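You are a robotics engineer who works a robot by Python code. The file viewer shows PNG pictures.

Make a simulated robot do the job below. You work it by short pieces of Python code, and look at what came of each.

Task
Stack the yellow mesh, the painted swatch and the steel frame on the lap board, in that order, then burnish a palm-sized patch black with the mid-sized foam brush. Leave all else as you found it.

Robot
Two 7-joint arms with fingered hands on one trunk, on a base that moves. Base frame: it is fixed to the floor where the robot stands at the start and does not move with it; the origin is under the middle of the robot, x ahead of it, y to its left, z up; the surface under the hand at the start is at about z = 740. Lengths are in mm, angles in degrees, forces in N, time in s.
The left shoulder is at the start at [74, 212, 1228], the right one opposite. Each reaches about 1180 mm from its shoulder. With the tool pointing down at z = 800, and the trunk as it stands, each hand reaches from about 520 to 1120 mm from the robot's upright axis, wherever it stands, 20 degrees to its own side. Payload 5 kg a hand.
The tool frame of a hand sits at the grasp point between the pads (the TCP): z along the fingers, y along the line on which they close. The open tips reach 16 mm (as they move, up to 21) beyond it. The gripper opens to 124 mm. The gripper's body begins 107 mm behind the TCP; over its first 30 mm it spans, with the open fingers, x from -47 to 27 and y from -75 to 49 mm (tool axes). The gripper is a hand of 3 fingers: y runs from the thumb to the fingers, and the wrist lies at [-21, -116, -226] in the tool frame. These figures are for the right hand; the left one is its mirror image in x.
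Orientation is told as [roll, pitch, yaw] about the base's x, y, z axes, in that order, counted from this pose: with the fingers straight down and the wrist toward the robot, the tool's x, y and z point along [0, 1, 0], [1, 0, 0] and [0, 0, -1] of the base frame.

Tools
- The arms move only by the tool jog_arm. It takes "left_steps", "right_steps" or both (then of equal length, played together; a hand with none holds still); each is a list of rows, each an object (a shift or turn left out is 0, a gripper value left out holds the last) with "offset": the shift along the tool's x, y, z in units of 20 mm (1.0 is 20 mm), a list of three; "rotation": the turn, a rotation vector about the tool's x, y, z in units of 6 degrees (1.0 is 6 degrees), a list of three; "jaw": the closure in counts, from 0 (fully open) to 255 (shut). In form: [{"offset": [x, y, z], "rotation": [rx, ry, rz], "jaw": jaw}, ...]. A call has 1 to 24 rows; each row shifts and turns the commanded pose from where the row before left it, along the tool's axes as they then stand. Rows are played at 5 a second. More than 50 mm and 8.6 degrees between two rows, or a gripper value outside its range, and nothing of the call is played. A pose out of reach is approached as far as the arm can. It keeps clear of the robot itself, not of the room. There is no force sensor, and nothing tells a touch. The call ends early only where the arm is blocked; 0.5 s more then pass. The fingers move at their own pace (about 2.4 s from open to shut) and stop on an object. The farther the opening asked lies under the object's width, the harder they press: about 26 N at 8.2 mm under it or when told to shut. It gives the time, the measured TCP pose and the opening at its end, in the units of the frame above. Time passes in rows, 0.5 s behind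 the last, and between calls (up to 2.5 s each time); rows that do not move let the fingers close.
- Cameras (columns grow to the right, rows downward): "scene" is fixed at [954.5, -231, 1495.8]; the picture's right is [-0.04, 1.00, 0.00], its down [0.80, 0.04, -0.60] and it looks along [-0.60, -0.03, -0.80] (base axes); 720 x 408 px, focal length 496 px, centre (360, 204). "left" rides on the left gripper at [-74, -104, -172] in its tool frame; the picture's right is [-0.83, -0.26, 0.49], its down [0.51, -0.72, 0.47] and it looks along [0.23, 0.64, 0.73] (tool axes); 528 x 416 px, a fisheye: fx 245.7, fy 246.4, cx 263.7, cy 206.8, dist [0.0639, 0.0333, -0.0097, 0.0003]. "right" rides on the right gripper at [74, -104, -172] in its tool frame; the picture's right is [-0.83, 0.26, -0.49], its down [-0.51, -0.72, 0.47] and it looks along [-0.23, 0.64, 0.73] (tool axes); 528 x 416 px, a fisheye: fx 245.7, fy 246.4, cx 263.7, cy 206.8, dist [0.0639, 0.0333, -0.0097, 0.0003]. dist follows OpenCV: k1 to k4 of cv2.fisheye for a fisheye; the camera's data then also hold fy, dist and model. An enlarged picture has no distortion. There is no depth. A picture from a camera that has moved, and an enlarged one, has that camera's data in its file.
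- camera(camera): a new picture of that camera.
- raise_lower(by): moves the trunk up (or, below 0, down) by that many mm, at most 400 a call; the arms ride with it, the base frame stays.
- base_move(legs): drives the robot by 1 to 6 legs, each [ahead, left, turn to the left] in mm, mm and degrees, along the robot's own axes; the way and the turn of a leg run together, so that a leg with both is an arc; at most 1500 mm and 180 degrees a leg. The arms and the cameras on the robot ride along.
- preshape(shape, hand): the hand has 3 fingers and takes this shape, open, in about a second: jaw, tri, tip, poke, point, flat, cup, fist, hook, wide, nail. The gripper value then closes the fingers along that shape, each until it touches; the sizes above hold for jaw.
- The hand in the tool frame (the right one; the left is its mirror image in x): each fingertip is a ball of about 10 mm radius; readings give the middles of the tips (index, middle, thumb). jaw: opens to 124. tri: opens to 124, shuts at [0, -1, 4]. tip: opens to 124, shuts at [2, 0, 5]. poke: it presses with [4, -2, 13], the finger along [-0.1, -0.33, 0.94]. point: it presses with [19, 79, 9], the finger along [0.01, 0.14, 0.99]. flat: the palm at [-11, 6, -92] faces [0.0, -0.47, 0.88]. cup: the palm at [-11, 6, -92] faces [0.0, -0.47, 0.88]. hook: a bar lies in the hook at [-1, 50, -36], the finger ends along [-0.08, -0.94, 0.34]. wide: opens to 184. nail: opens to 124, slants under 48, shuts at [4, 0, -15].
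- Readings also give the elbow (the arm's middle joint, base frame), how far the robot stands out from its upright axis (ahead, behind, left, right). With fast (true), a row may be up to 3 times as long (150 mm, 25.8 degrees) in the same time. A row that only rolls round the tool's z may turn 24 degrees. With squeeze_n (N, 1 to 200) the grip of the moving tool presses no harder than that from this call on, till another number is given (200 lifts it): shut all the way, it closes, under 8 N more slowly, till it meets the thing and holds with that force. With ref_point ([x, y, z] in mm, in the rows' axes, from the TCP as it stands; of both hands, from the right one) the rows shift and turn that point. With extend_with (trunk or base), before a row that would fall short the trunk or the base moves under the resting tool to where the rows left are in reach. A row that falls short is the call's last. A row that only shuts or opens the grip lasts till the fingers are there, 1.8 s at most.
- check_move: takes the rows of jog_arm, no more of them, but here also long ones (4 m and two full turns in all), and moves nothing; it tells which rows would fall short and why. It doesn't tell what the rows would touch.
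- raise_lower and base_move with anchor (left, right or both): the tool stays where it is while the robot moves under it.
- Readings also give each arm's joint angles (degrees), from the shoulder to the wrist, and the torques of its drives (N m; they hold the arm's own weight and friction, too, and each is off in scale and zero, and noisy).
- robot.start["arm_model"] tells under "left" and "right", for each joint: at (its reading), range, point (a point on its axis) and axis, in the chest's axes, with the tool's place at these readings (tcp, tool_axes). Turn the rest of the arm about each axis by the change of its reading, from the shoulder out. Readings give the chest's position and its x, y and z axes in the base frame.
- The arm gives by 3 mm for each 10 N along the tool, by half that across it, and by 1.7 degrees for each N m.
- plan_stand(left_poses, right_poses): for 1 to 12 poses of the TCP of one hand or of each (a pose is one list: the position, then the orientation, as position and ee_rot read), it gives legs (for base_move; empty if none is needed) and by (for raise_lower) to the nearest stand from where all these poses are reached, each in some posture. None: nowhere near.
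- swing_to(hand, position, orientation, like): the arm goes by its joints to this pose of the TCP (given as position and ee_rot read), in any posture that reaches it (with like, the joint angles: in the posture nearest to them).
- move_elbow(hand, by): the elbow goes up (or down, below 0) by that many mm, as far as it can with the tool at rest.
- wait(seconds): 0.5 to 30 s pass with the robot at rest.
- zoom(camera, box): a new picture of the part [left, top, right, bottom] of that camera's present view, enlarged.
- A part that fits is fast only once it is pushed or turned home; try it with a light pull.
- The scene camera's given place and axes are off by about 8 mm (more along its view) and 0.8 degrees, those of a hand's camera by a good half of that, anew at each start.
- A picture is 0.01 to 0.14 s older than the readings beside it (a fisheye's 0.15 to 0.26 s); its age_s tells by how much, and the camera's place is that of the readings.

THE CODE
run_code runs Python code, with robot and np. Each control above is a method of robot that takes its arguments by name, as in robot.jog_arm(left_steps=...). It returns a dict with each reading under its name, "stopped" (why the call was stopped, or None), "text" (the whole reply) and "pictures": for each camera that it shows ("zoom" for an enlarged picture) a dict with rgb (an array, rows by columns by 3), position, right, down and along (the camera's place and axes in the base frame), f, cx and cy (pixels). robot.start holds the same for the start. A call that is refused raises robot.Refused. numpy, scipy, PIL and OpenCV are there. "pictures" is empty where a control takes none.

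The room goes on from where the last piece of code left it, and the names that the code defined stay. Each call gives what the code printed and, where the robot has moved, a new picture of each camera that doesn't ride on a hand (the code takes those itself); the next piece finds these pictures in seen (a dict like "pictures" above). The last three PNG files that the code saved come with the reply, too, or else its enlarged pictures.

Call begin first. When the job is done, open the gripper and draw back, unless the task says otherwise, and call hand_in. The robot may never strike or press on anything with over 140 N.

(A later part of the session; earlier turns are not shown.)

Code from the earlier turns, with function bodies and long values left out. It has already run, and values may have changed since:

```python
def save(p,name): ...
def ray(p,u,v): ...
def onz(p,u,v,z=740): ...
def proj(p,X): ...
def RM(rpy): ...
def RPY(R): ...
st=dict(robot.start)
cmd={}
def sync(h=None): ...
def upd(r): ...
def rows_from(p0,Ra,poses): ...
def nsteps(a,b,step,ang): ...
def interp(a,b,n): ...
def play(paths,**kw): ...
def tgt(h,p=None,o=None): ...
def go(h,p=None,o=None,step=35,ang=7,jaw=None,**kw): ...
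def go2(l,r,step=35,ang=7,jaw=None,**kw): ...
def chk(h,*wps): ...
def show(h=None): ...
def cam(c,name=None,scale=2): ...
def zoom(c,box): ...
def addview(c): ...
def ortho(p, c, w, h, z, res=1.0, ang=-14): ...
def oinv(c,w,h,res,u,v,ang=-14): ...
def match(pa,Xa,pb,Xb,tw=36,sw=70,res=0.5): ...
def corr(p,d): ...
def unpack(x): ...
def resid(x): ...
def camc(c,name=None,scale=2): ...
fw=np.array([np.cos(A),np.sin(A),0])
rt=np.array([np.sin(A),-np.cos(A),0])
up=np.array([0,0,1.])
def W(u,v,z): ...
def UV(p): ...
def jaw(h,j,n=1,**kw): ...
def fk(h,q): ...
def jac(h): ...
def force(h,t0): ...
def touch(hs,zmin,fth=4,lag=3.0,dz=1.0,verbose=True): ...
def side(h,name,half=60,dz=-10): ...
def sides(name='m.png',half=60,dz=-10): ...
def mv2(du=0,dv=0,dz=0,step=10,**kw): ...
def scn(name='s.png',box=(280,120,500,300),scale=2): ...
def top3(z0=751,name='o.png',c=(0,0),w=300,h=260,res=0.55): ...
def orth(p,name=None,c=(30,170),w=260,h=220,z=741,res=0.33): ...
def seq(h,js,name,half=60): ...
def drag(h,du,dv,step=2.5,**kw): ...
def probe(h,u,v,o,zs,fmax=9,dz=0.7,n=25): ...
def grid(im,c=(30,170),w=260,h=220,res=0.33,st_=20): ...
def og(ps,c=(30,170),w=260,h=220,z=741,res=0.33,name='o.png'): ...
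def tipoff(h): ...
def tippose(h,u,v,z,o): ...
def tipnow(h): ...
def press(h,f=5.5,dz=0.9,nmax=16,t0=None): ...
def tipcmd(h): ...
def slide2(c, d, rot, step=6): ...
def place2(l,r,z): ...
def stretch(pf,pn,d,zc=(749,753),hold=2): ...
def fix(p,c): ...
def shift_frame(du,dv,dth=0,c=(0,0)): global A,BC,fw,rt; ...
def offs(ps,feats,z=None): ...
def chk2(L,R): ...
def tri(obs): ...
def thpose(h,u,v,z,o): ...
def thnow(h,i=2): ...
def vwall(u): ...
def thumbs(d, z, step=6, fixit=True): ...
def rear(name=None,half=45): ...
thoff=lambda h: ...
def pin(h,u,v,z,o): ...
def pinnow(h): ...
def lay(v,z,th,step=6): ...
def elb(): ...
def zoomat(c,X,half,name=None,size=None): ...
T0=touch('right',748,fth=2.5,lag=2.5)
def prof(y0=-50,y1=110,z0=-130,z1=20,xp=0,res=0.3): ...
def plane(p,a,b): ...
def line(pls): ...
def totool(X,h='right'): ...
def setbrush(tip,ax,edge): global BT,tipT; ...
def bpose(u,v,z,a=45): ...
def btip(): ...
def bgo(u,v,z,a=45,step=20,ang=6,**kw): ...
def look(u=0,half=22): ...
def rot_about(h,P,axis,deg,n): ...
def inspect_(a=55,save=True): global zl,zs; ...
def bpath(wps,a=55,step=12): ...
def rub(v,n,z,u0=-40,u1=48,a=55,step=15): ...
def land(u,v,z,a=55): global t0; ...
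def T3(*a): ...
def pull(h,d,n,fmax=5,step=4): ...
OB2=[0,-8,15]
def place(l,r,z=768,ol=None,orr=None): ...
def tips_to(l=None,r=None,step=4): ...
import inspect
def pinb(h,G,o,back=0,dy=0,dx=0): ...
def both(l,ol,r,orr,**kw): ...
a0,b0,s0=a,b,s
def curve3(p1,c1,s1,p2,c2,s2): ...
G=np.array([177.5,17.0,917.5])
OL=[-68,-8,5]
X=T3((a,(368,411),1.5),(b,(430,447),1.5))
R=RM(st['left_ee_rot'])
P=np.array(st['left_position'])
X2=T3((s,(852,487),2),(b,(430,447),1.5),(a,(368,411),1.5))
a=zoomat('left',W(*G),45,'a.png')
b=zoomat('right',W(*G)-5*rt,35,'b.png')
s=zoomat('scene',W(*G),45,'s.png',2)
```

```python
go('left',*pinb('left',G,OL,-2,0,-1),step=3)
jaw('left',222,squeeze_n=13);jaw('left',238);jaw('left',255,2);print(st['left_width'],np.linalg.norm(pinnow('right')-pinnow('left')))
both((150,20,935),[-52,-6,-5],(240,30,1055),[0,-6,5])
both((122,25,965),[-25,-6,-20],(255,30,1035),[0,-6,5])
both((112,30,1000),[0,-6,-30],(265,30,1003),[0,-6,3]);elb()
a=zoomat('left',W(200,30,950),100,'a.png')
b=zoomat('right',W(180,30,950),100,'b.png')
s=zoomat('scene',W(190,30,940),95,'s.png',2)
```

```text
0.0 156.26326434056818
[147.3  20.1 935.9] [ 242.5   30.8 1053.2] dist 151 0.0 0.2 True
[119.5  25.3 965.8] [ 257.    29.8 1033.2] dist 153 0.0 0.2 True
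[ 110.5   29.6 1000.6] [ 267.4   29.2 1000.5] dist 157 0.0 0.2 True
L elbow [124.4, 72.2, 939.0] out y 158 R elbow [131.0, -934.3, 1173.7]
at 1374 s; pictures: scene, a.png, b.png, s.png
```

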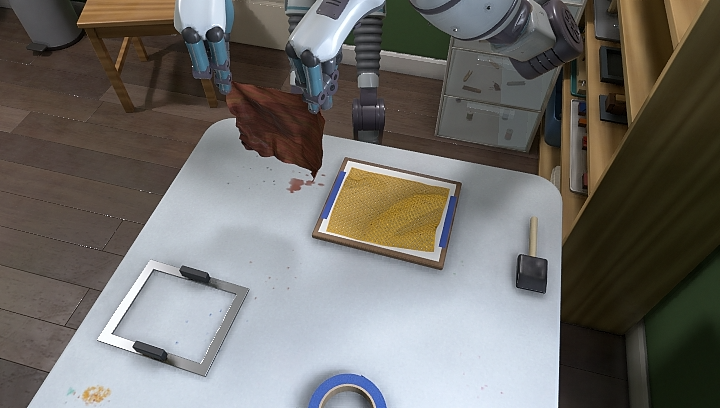

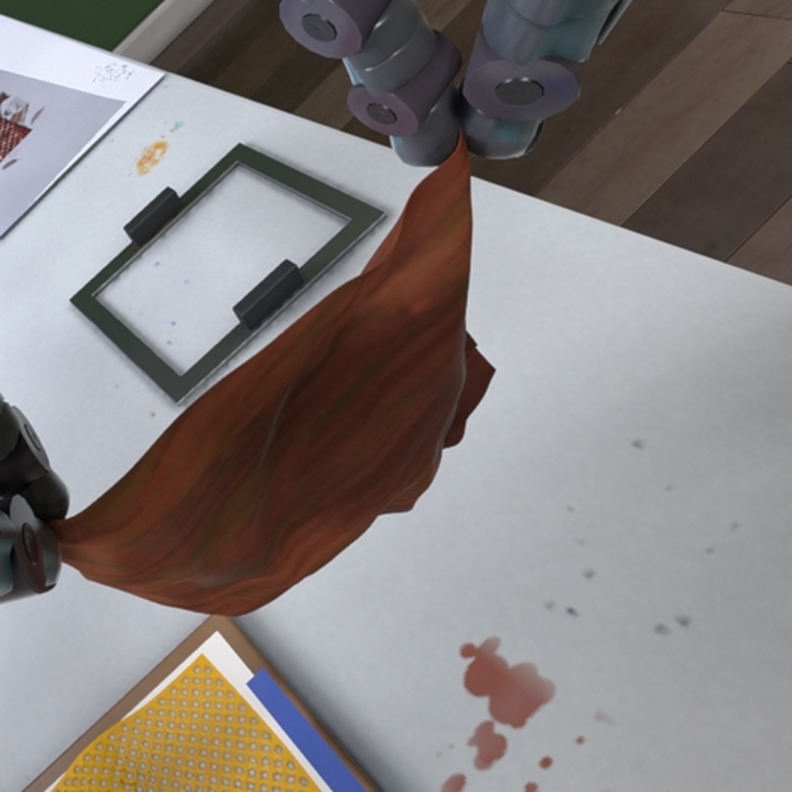

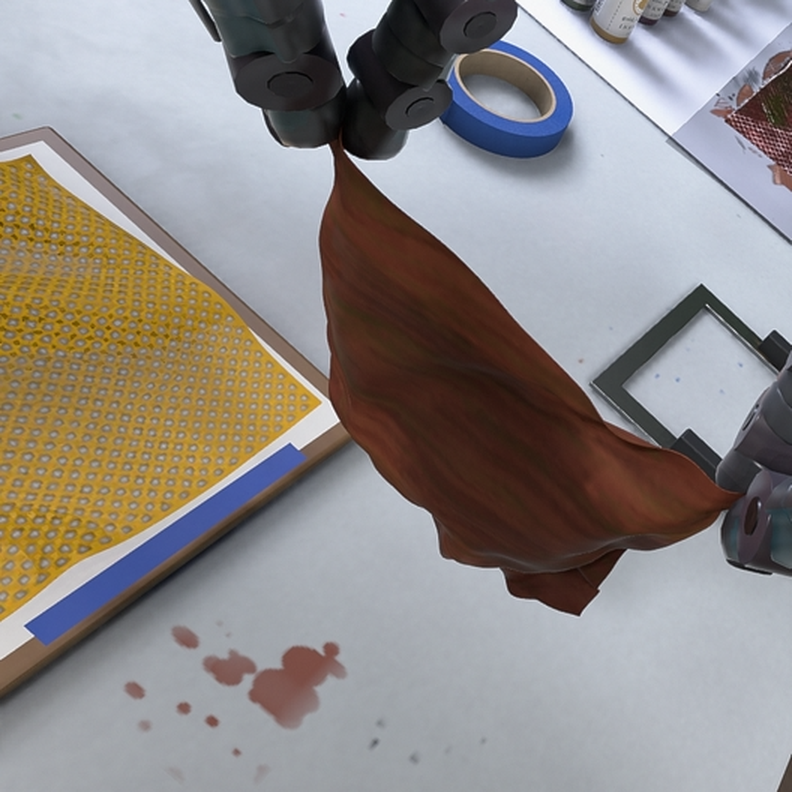

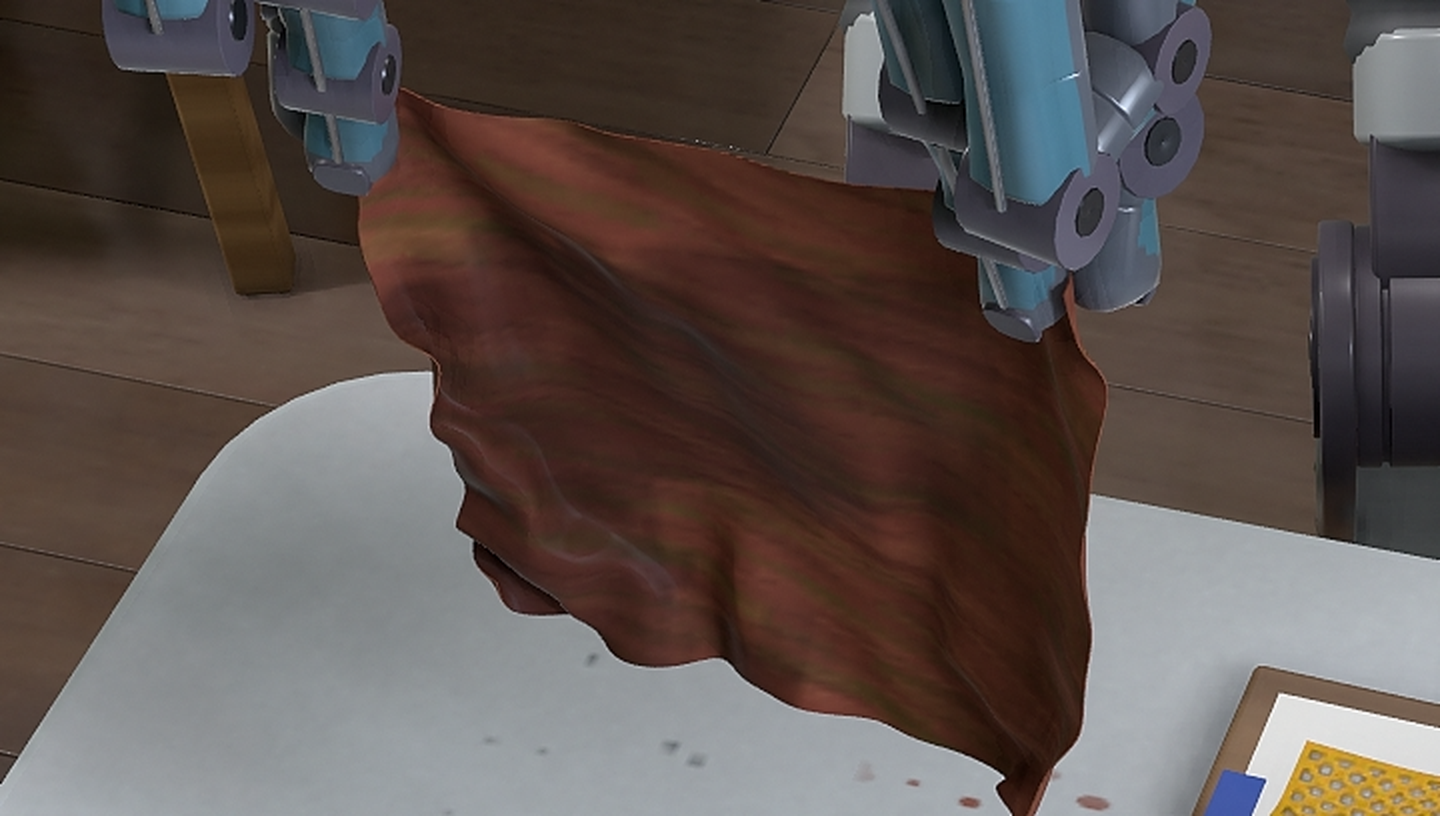

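```python
a=zoomat('left',W(250,10,870),35,'a.png')
b=zoomat('right',W(250,10,870),45,'b.png')
s=zoomat('scene',W(190,30,870),75,'s.png',2)
```

```text
at 1374 s; pictures: a.png, b.png, s.png
```

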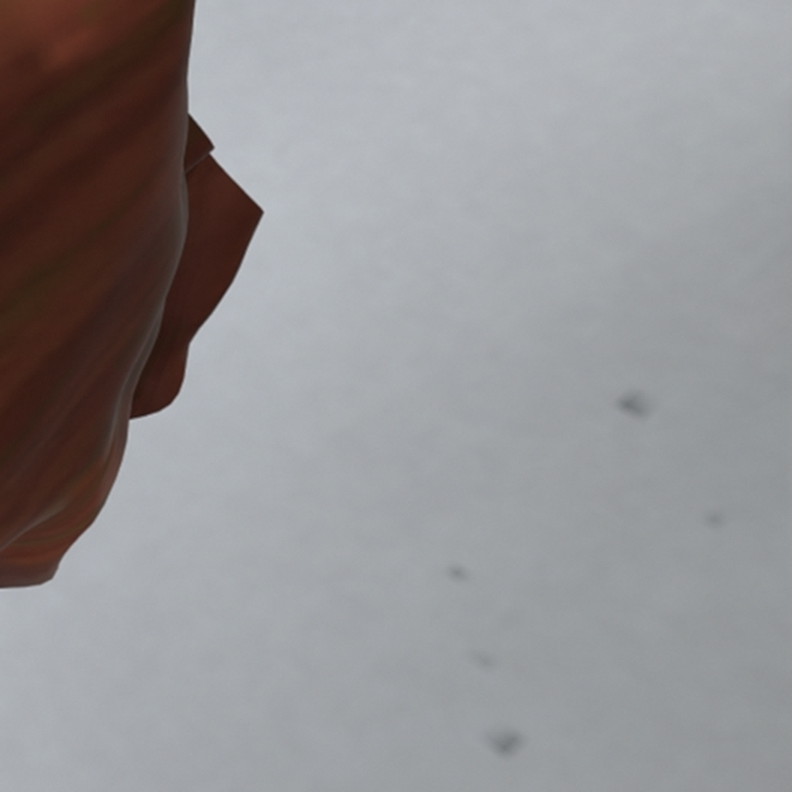

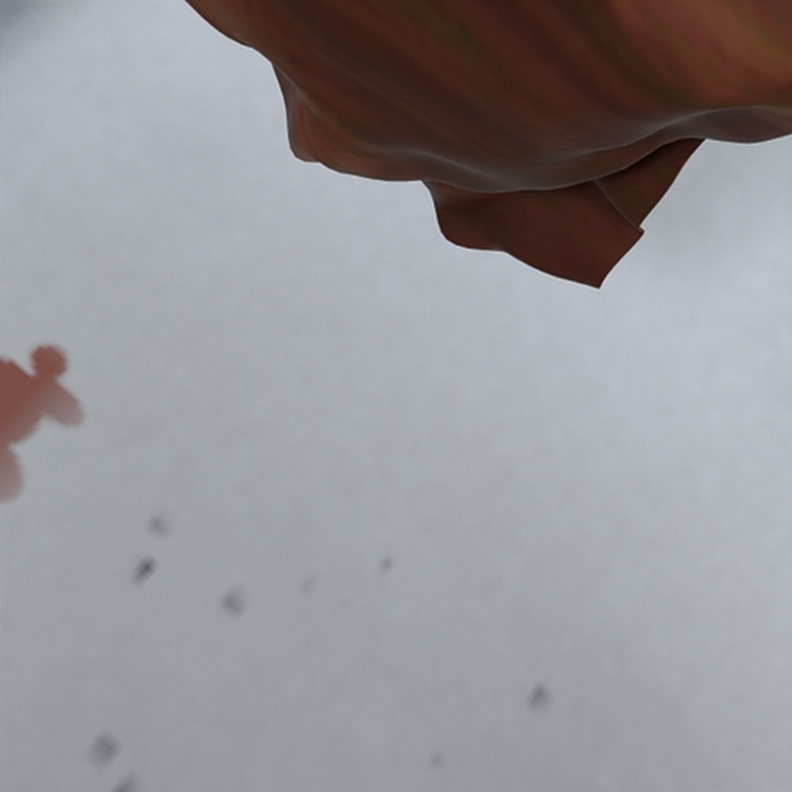

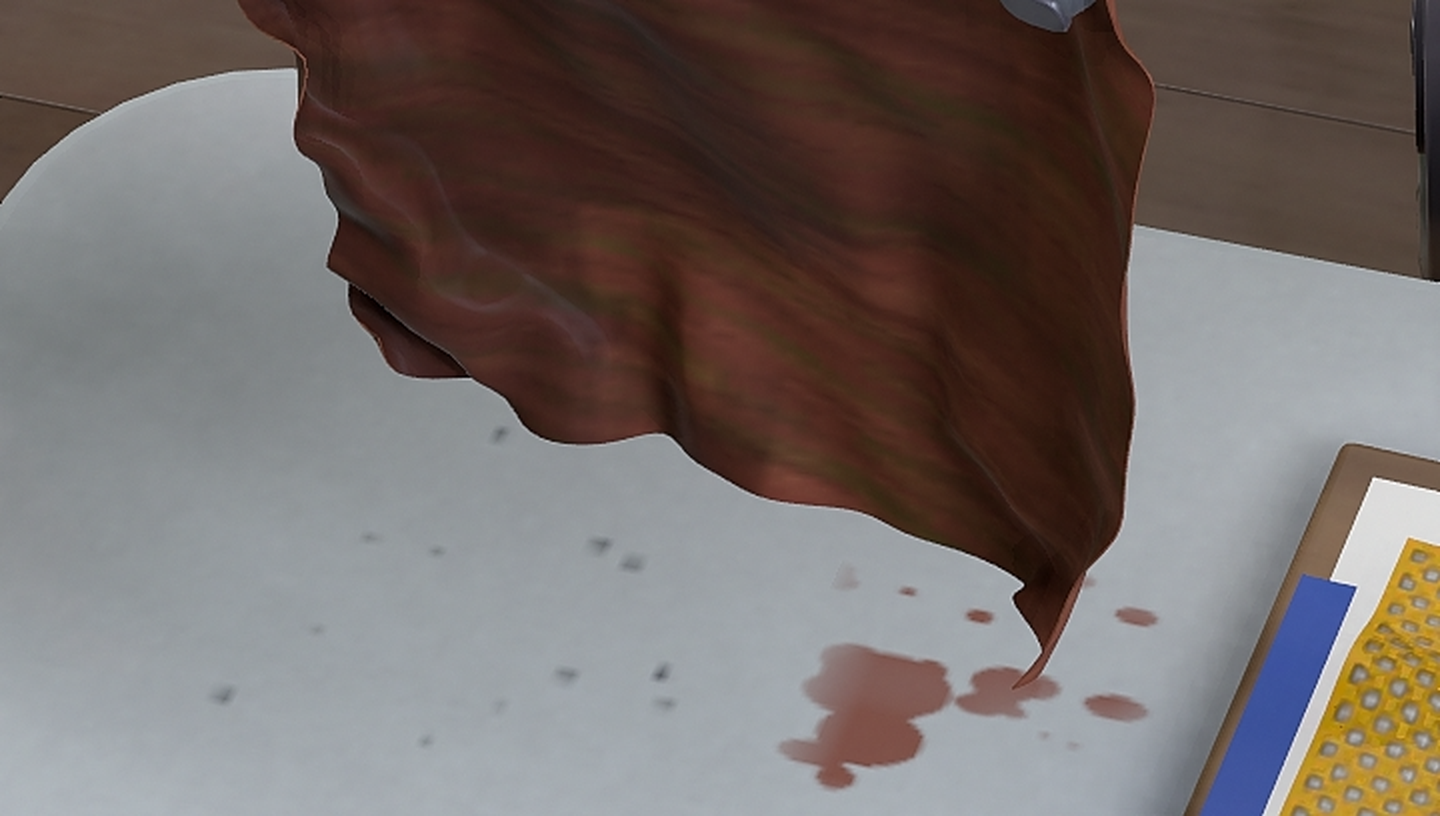

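```python
for pt in (10,25,40):
    print(pt,chk('left',pin('left',157,-40,890,[0,0,-30]),pin('left',157,130,775,[0,pt,-30]))[:200])
    print(pt,chk('right',pin('right',313,-40,890,[0,0,3]),pin('right',313,130,775,[0,pt,3]))[:200])
    print(pt,chk('left',pin('left',-78,-90,900,[0,0,-30]),pin('left',-78,62,775,[0,pt,-30]))[:200])
    print(pt,chk('right',pin('right',78,-90,900,[0,0,3]),pin('right',78,62,775,[0,pt,3]))[:200])
```

```text
10 every row is in reach
left fingertips at the last pose, as now bent (base frame): [[482.0, -395.0, 774.0], [496.0, -383.0, 851.0], [476.0, -382.0, 778.0]]
10 every row is in reach
right fingertips at the last pose, as now bent (base frame): [[448.0, -539.0, 774.0], [455.0, -556.0, 850.0], [435.0, -547.0, 777.0]]
10 every row is in reach
left fingertips at the last pose, as now bent (base frame): [[475.0, -151.0, 775.0], [489.0, -138.0, 852.0], [468.0, -138.0, 779.0]]
10 right hand would fall short: row 2 (row 2: the arm would meet the other arm; short by 65.0 mm and 3.0 degrees; the last pose is in reach with the trunk moved by 50.0 mm; with extend_with the robot loo
25 every row is in reach
left fingertips at the last pose, as now bent (base frame): [[482.0, -395.0, 773.0], [513.0, -392.0, 846.0], [477.0, -383.0, 780.0]]
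25 every row is in reach
right fingertips at the last pose, as now bent (base frame): [[448.0, -539.0, 773.0], [474.0, -555.0, 845.0], [437.0, -547.0, 779.0]]
25 every row is in reach
left fingertips at the last pose, as now bent (base frame): [[474.0, -150.0, 773.0], [505.0, -148.0, 846.0], [469.0, -138.0, 780.0]]
25 right hand would fall short: row 2 (row 2: the arm would meet the other arm; short by 162.0 mm and 21.0 degrees; the last pose is in reach with the trunk moved by 50.0 mm; with extend_with the robot l
40 every row is in reach
left fingertips at the last pose, as now bent (base frame): [[481.0, -395.0, 771.0], [528.0, -401.0, 835.0], [478.0, -383.0, 781.0]]
40 every row is in reach
right fingertips at the last pose, as now bent (base frame): [[447.0, -539.0, 771.0], [491.0, -554.0, 834.0], [438.0, -547.0, 780.0]]
40 every row is in reach
left fingertips at the last pose, as now bent (base frame): [[474.0, -150.0, 772.0], [520.0, -156.0, 836.0], [470.0, -139.0, 782.0]]
40 right hand would fall short: row 2 (row 2: the arm would meet the other arm; short by 179.0 mm and 36.0 degrees; another posture of the arm reaches the last pose; with extend_with the robot looks for
at 1374 s; pictures: scene
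```

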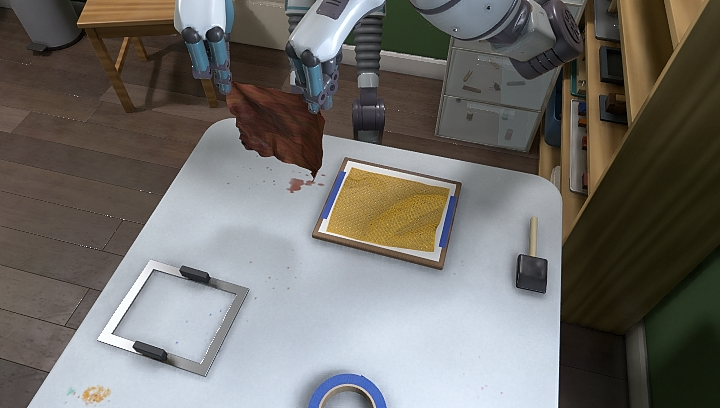

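```python
OL1=[-15,0,-25];OR1=[15,0,-3];OL2=[-20,25,-20];OR2=[20,25,-8]
def lay(uc,v,z,t,half=77,**kw):
    ol=(1-t)*np.array(OL1)+t*np.array(OL2);orr=(1-t)*np.array(OR1)+t*np.array(OR2)
    both((uc-half,v,z),list(ol),(uc+half,v,z+2),list(orr),**kw)
lay(235,-50,915,0);elb()
lay(235,-40,885,0,step=8)
s=scn('s0.png',(190,60,390,260),1.3)
lay(235,20,835,0.3,step=8)
s=scn('s1.png',(190,60,390,260),1.3)
lay(235,120,785,0.9,step=8);elb()
s=scn('s.png',(190,120,390,260),2)
```

```text
[152.3 -42.7 922.5] [307.6 -37.5 928.9] dist 156 0.0 0.2 True
L elbow [44.2, 73.3, 881.9] out y 161 R elbow [41.4, -990.1, 1142.5]
[152.6 -31.1 892.5] [306.6 -24.2 897.5] dist 154 0.0 0.2 True
[151.3  28.6 843.5] [307.7  36.5 850.6] dist 157 0.0 0.2 True
[150.9 130.  796.6] [309.6 138.2 803.5] dist 159 0.0 0.2 True
L elbow [145.0, -43.5, 899.7] out y 45 R elbow [102.9, -937.4, 1109.6]
at 1384 s; pictures: scene, s0.png, s1.png, s.png
```

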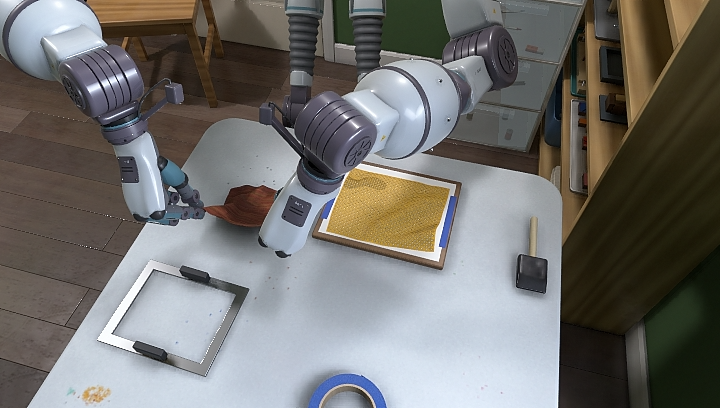

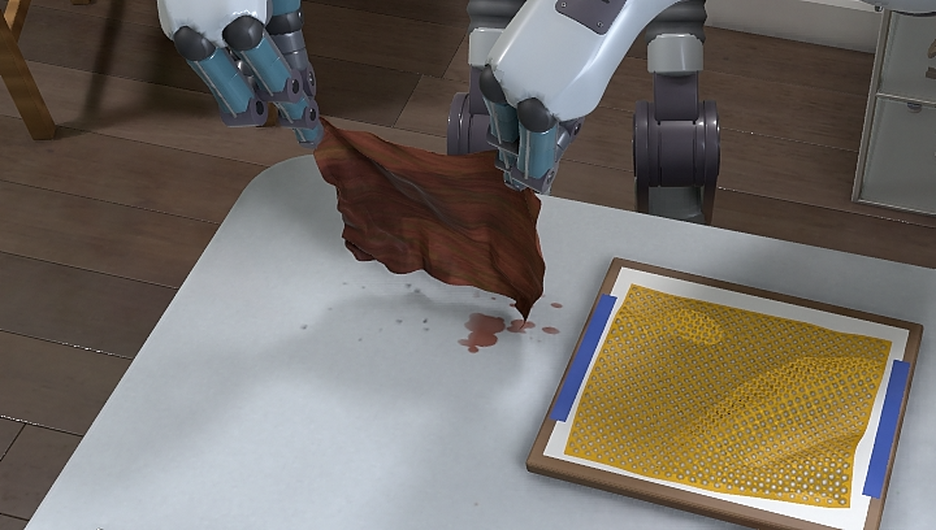

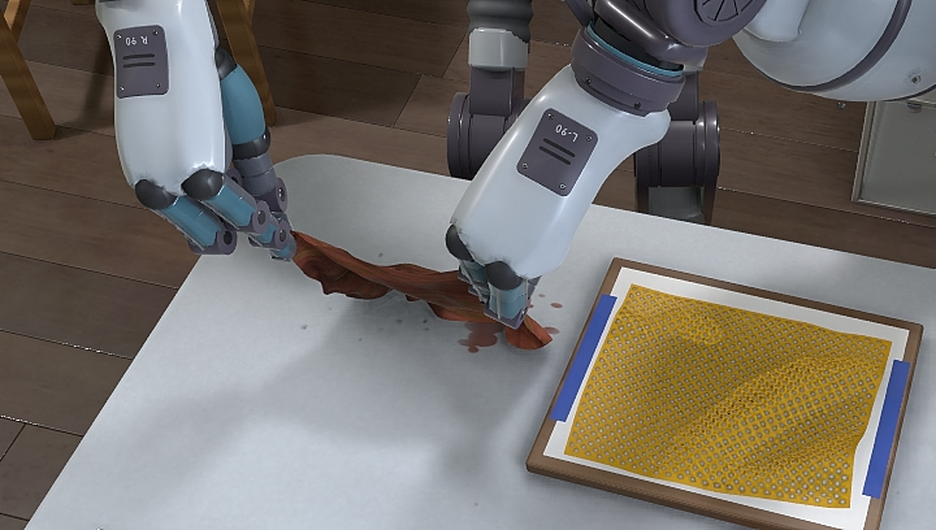

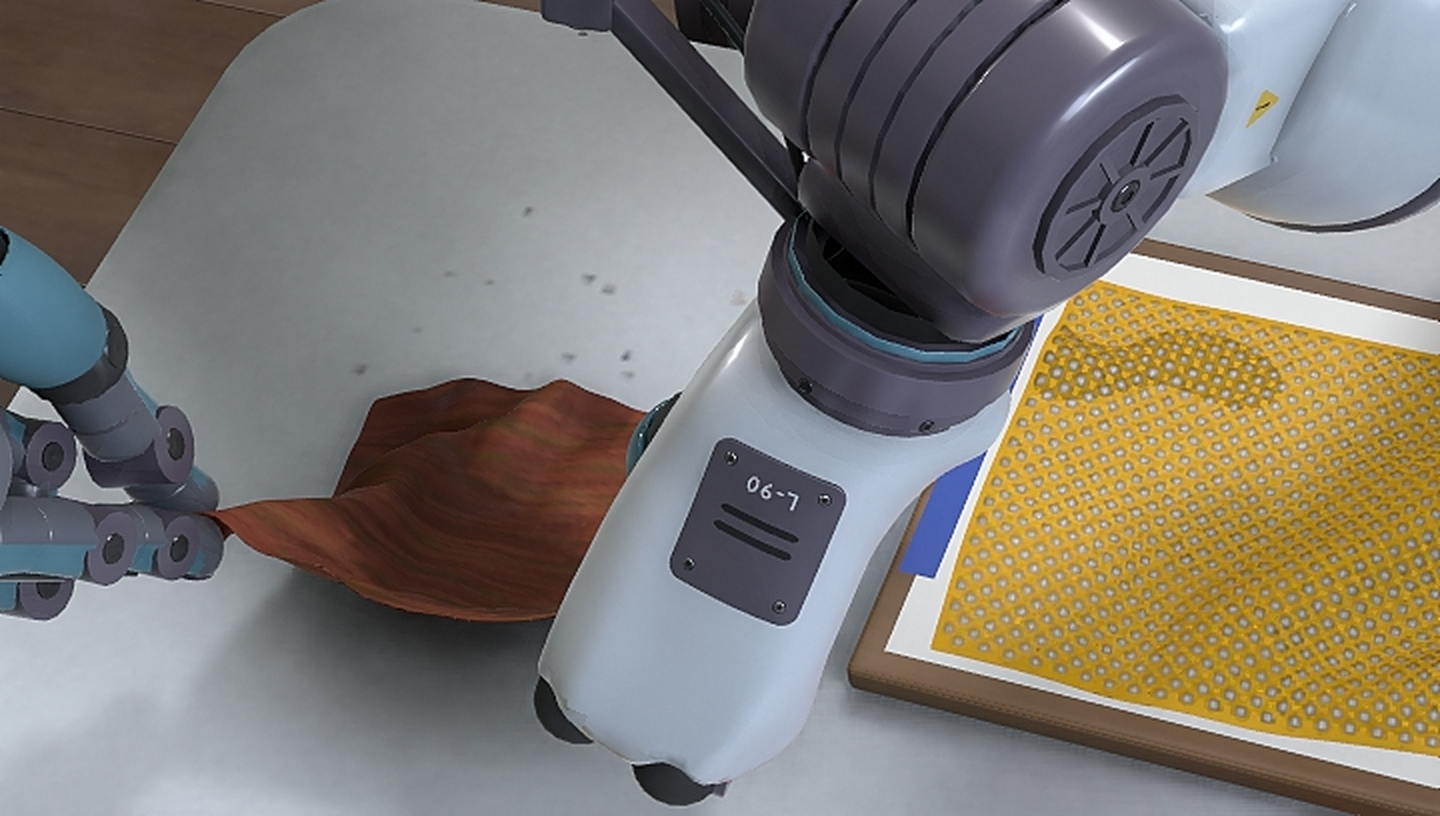

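```python
show();print({k:v for k,v in st.items() if 'chest' in k or 'robot' in k or 'trunk' in k})
a=zoomat('left',W(235,70,750),100,'a.png')
b=zoomat('right',W(235,70,750),100,'b.png')
```

```text
left pos [483.8, -382.5, 801.9] rot [-17.9, 21.9, -20.8] cmd [ 472.4 -386.8  790.2] [-19.5  22.5 -20.5] w 0.0 
   q [70.1, 16.1, -38.4, 87.6, 47.0, -91.5, 28.7] elb [145.0, -43.5, 899.7] tips [[-4.9, 6.4, 6.1], [12.9, -1.5, -71.6], [2.8, -7.2, 3.7]]
right pos [452.5, -541.5, 808.9] rot [17.2, 20.9, -7.6] cmd [ 434.3 -539.6  792.2] [19.5 22.5 -7.5] w 0.2 
   q [94.8, 53.5, -81.9, 104.0, 66.1, -62.4, 69.2] elb [102.9, -937.4, 1109.6] tips [[4.5, 5.0, 4.6], [-12.5, -1.8, -70.9], [-2.6, -8.3, 4.1]]
{'trunk travel left (down, up)': [-422.0, 141.0], 'robot x, y, heading': [-262.5, -368.6, 0.2], 'chest position': [-204.8, -365.5, 1237.5], 'chest axes': [[0.8824, 0.0033, -0.4704], [-0.0037, 1.0, 0.0001], [0.4704, 0.0017, 0.8824]]}
at 1387 s; pictures: a.png, b.png
```

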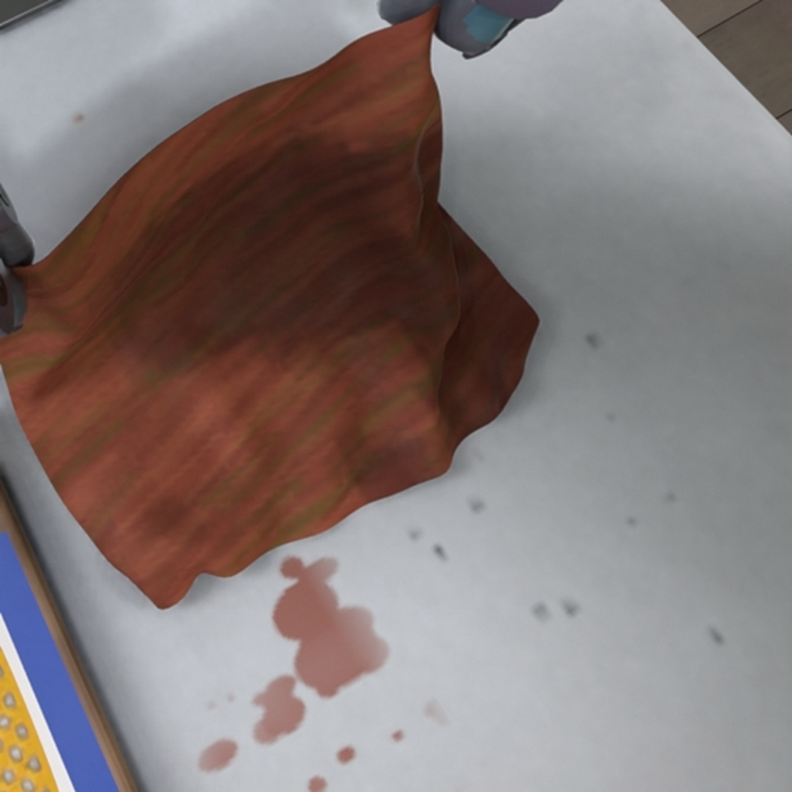

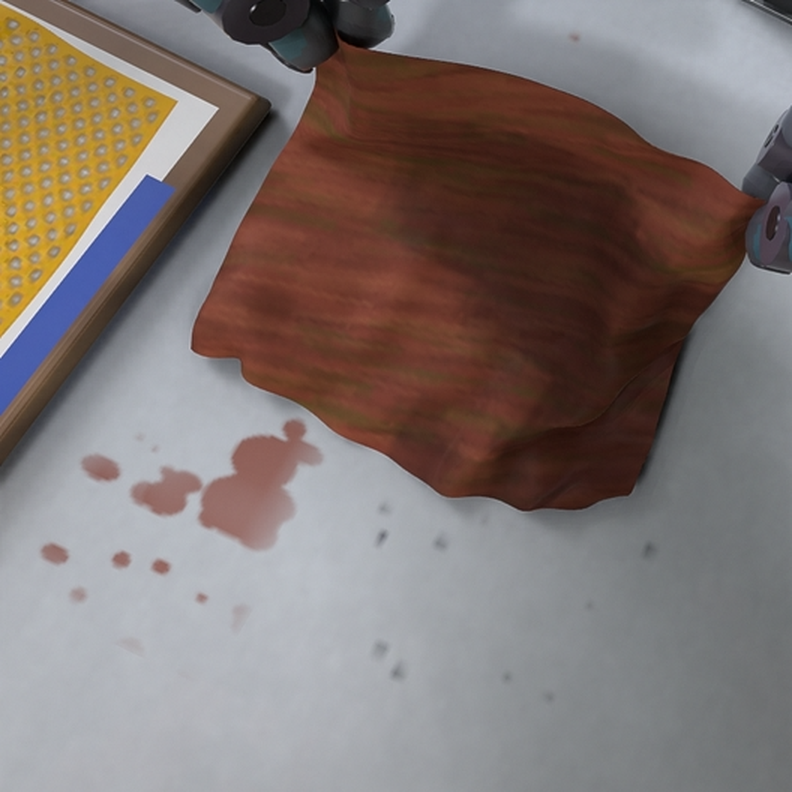

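```python
sync()
a=zoomat('left',W(280,35,745),40,'a.png')
b=zoomat('right',W(280,35,745),50,'b.png')
c=zoomat('right',W(160,30,745),35,'c.png')
og([zoomat('left',W(235,70,750),100),zoomat('right',W(235,70,750),100)],c=(235,70),w=220,h=200,z=742,res=0.33,name='o.png')
```

```text
at 1388 s; pictures: b.png, c.png, o.png
```

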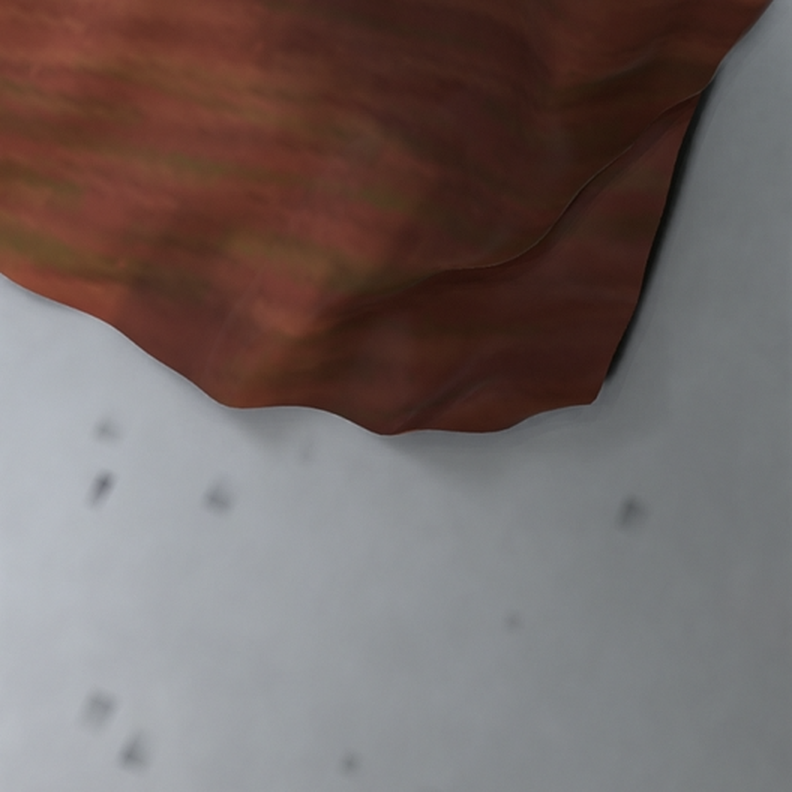

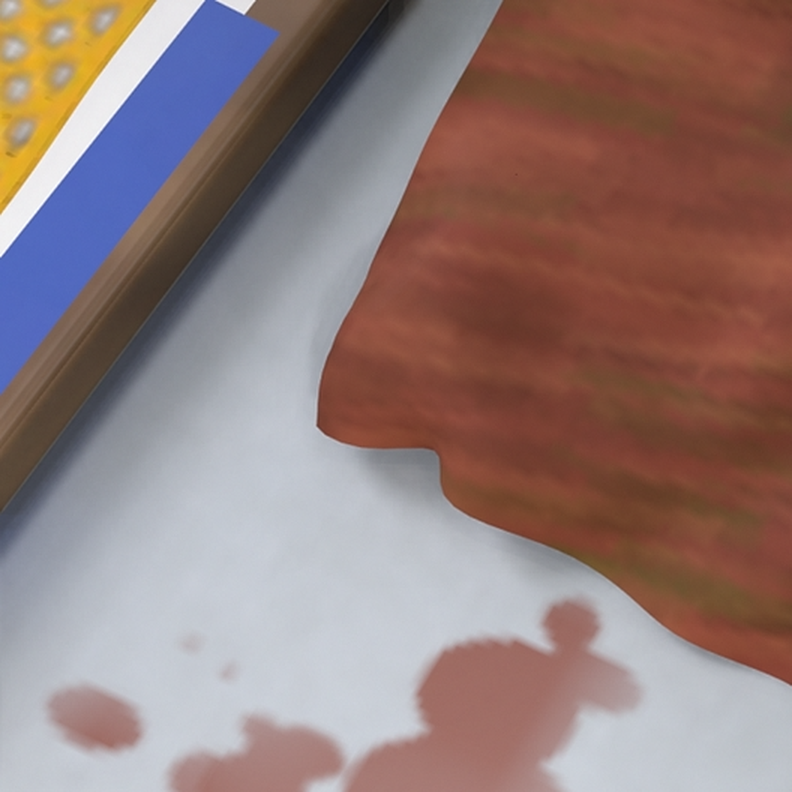

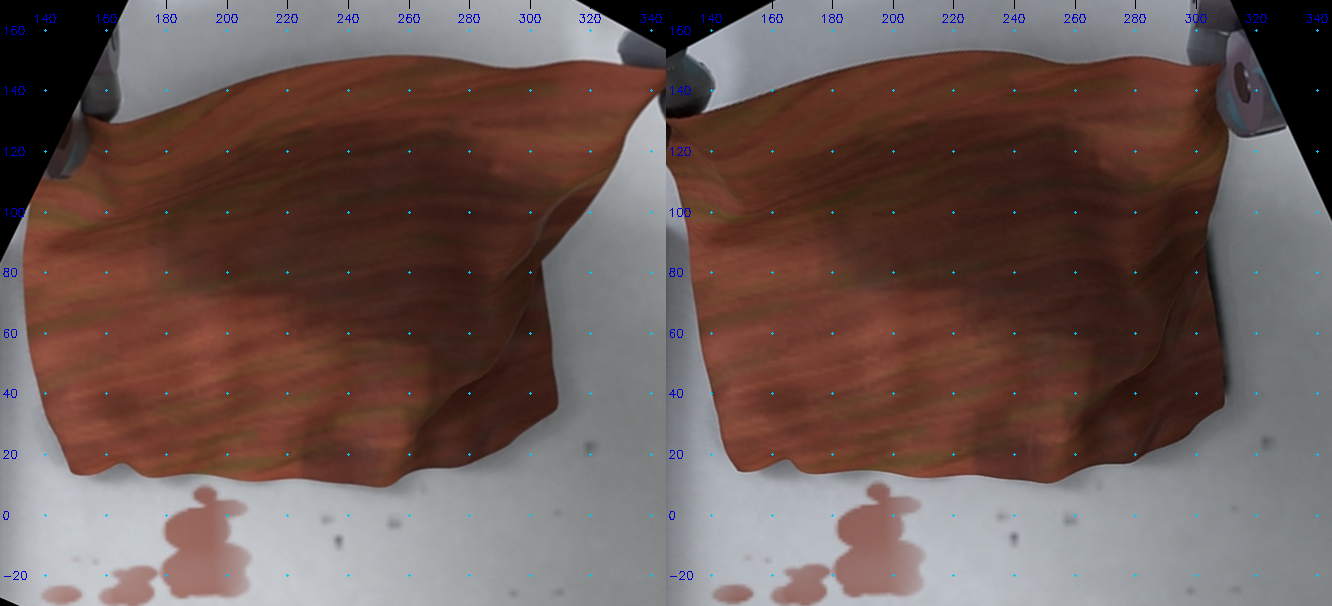

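```python
both((150,140,775),[-20,25,-20],(308,150,768),[20,25,-8],step=6)
jaw('right',205,2)
p,R=cmd['right']
go('right',p+25*rt+12*fw+12*up,step=6)
go('right',*pin('right',360,140,850,[10,0,15]),step=15)
upd(robot.preshape(shape='point',hand='right'));sync('right')
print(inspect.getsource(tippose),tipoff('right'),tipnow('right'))
a=zoomat('left',W(235,80,750),100);b=zoomat('right',W(235,80,750),100,'b.png')
og([a,b],c=(235,85),w=220,h=200,z=742,res=0.33,name='o.png')
```

```text
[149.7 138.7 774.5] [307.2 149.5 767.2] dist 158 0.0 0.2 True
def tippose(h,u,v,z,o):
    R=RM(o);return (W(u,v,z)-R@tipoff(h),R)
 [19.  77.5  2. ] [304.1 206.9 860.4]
at 1396 s; pictures: scene, b.png, o.png
```

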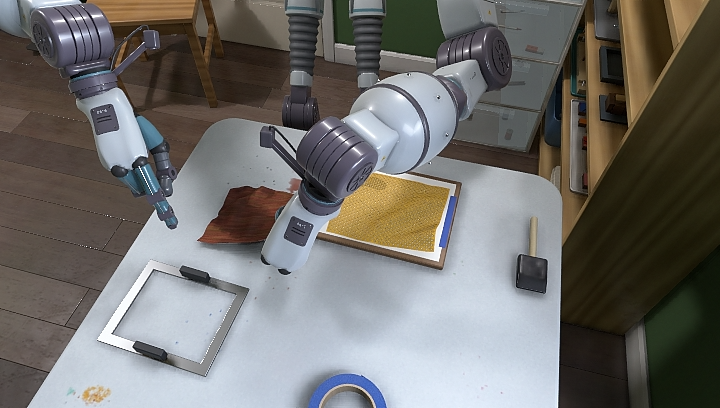

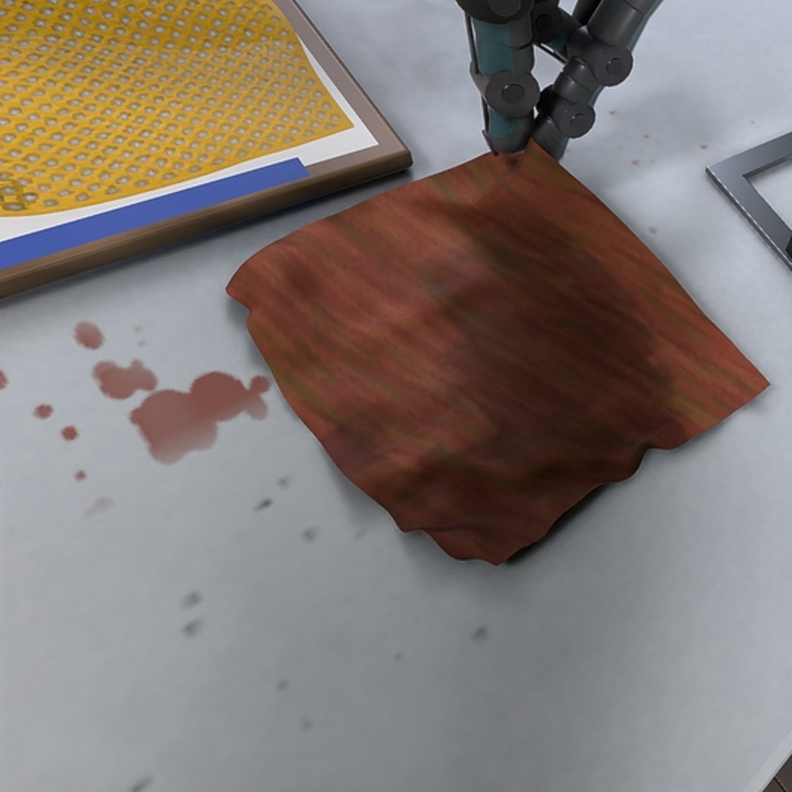

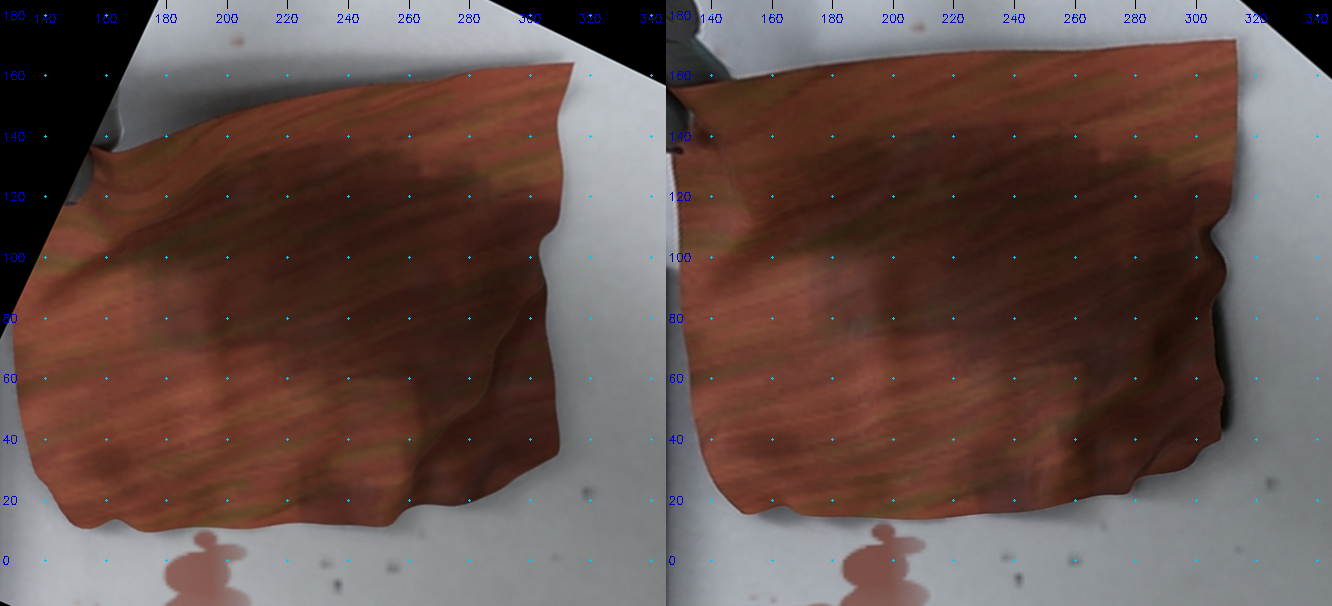

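```python
c=zoomat('right',W(145,25,745),25,'c.png')
go('right',*tippose('right',300,45,800,OB2),step=20)
go('right',*tippose('right',300,45,760,OB2),step=8)
T0['right']=press('right',f=5.5,dz=1.0,nmax=16)
pull('left',(-2.5,2.5,0),6,fmax=2.5)
a=zoomat('left',W(235,80,750),100,'a.png');b=zoomat('right',W(235,80,750),100,'b.png')
```

```text
right press [ 3.2  1.9  2.8  2.4  2.2  1.8 -0.3  0.1  2.4  2.   0.2  1.   2.1  1.9  1.8  4.7] tip [299.6  43.7 748.9] lag 2.3
[147.9 141.2 773.5] tension -0.4 w 0.0 pin [299.9  44.1 749.1]
[145.5 143.6 776.3] tension 0.3 w 0.0 pin [299.4  44.1 749.1]
[143.4 146.2 774. ] tension -0.4 w 0.0 pin [300.9  43.4 749.2]
[138.9 148.6 774.2] tension -0.1 w 0.0 pin [300.9  43.4 749.5]
[137.8 149.9 773.9] tension 0.2 w 0.0 pin [301.   43.1 749.5]
[136.5 154.2 774.2] tension 0.5 w 0.0 pin [300.1  43.6 749.7]
at 1412 s; pictures: scene, c.png, a.png, b.png
```

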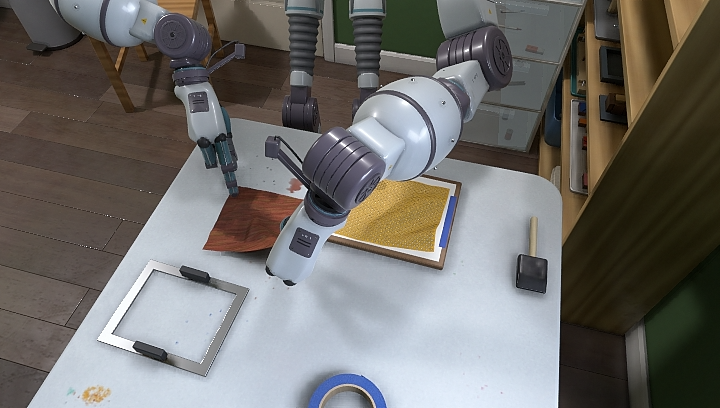

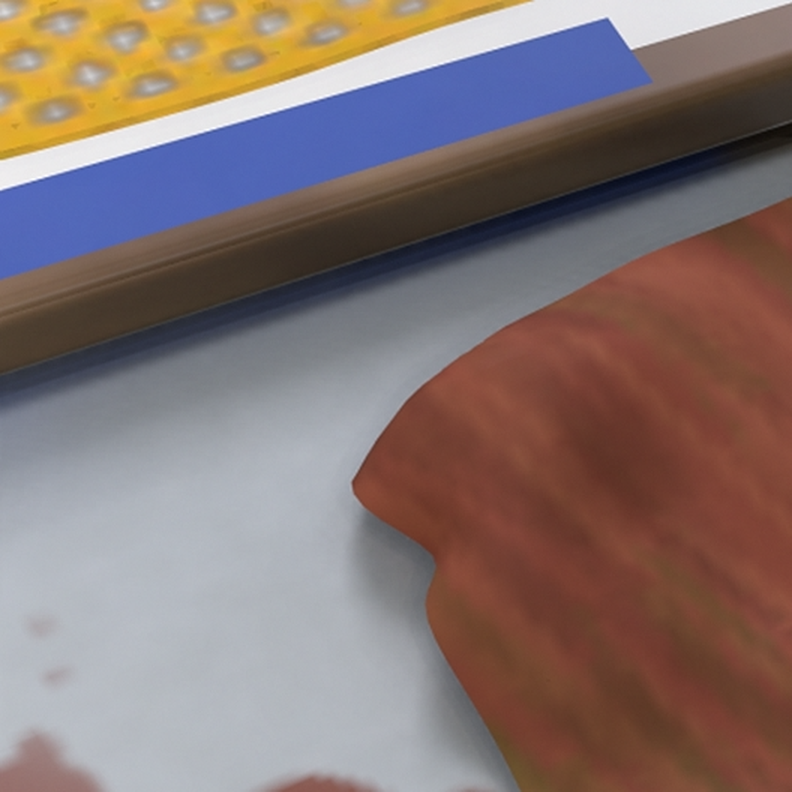

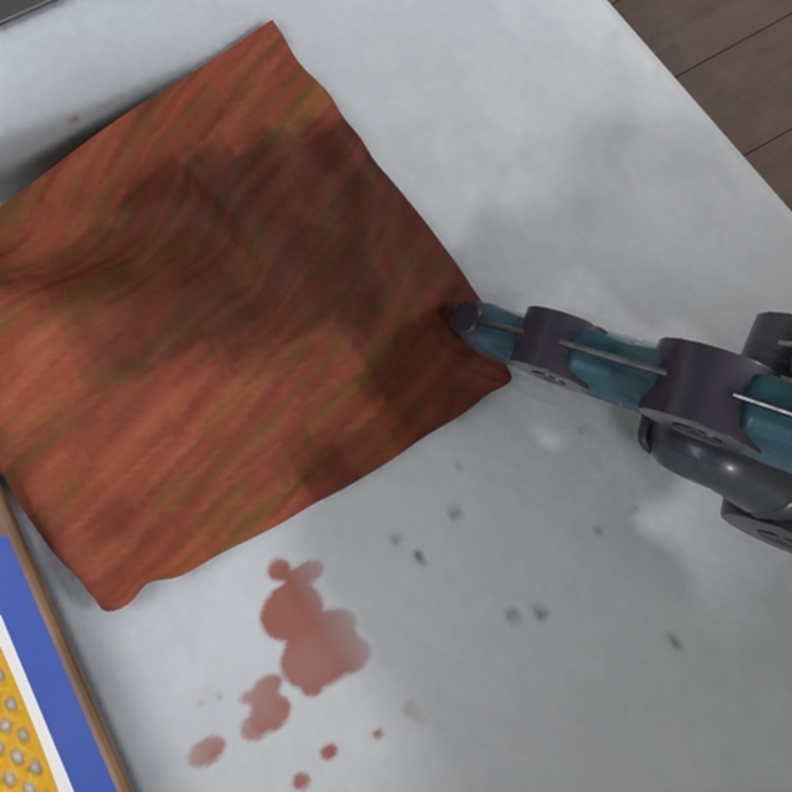

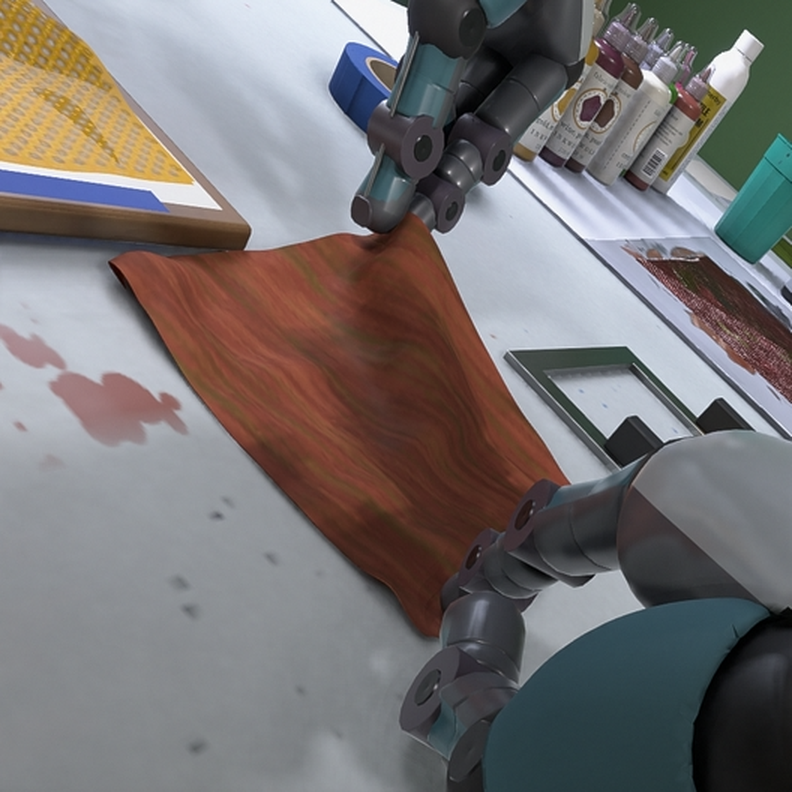

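```python
show();print(pinnow('left'),tipnow('right'),st['left_width'])
b=zoomat('right',W(138,18,748),22,'b.png')
a=zoomat('left',W(138,18,748),28,'a.png')
og([zoomat('left',W(225,80,750),110)],c=(220,85),w=230,h=200,z=742,res=0.3,name='o.png')
```

```text
left pos [511.0, -374.2, 779.3] rot [-20.3, 24.8, -20.1] cmd [ 512.2 -373.   780.1] [-20.  25. -20.] w 0.0 
   q [72.1, 14.4, -37.4, 79.0, 48.7, -90.4, 26.0] elb [158.0, -56.4, 909.0] tips [[-4.9, 6.4, 6.1], [12.9, -1.5, -71.6], [2.8, -7.2, 3.7]]
right pos [292.2, -545.1, 737.4] rot [0.4, -8.7, 15.1] cmd [ 293.1 -545.9  735.2] [ 0. -8. 15.] w 119.0 
   q [75.8, 65.1, -86.9, 131.5, 7.0, -55.8, 75.6] elb [-10.4, -993.2, 1072.0] tips [[18.5, 77.4, -0.5], [-13.7, -9.7, -68.9], [23.4, 37.4, -31.8]]
[136.5 154.2 774.2] [300.1  43.6 749.7] 0.0
at 1413 s; pictures: b.png, a.png, o.png
```

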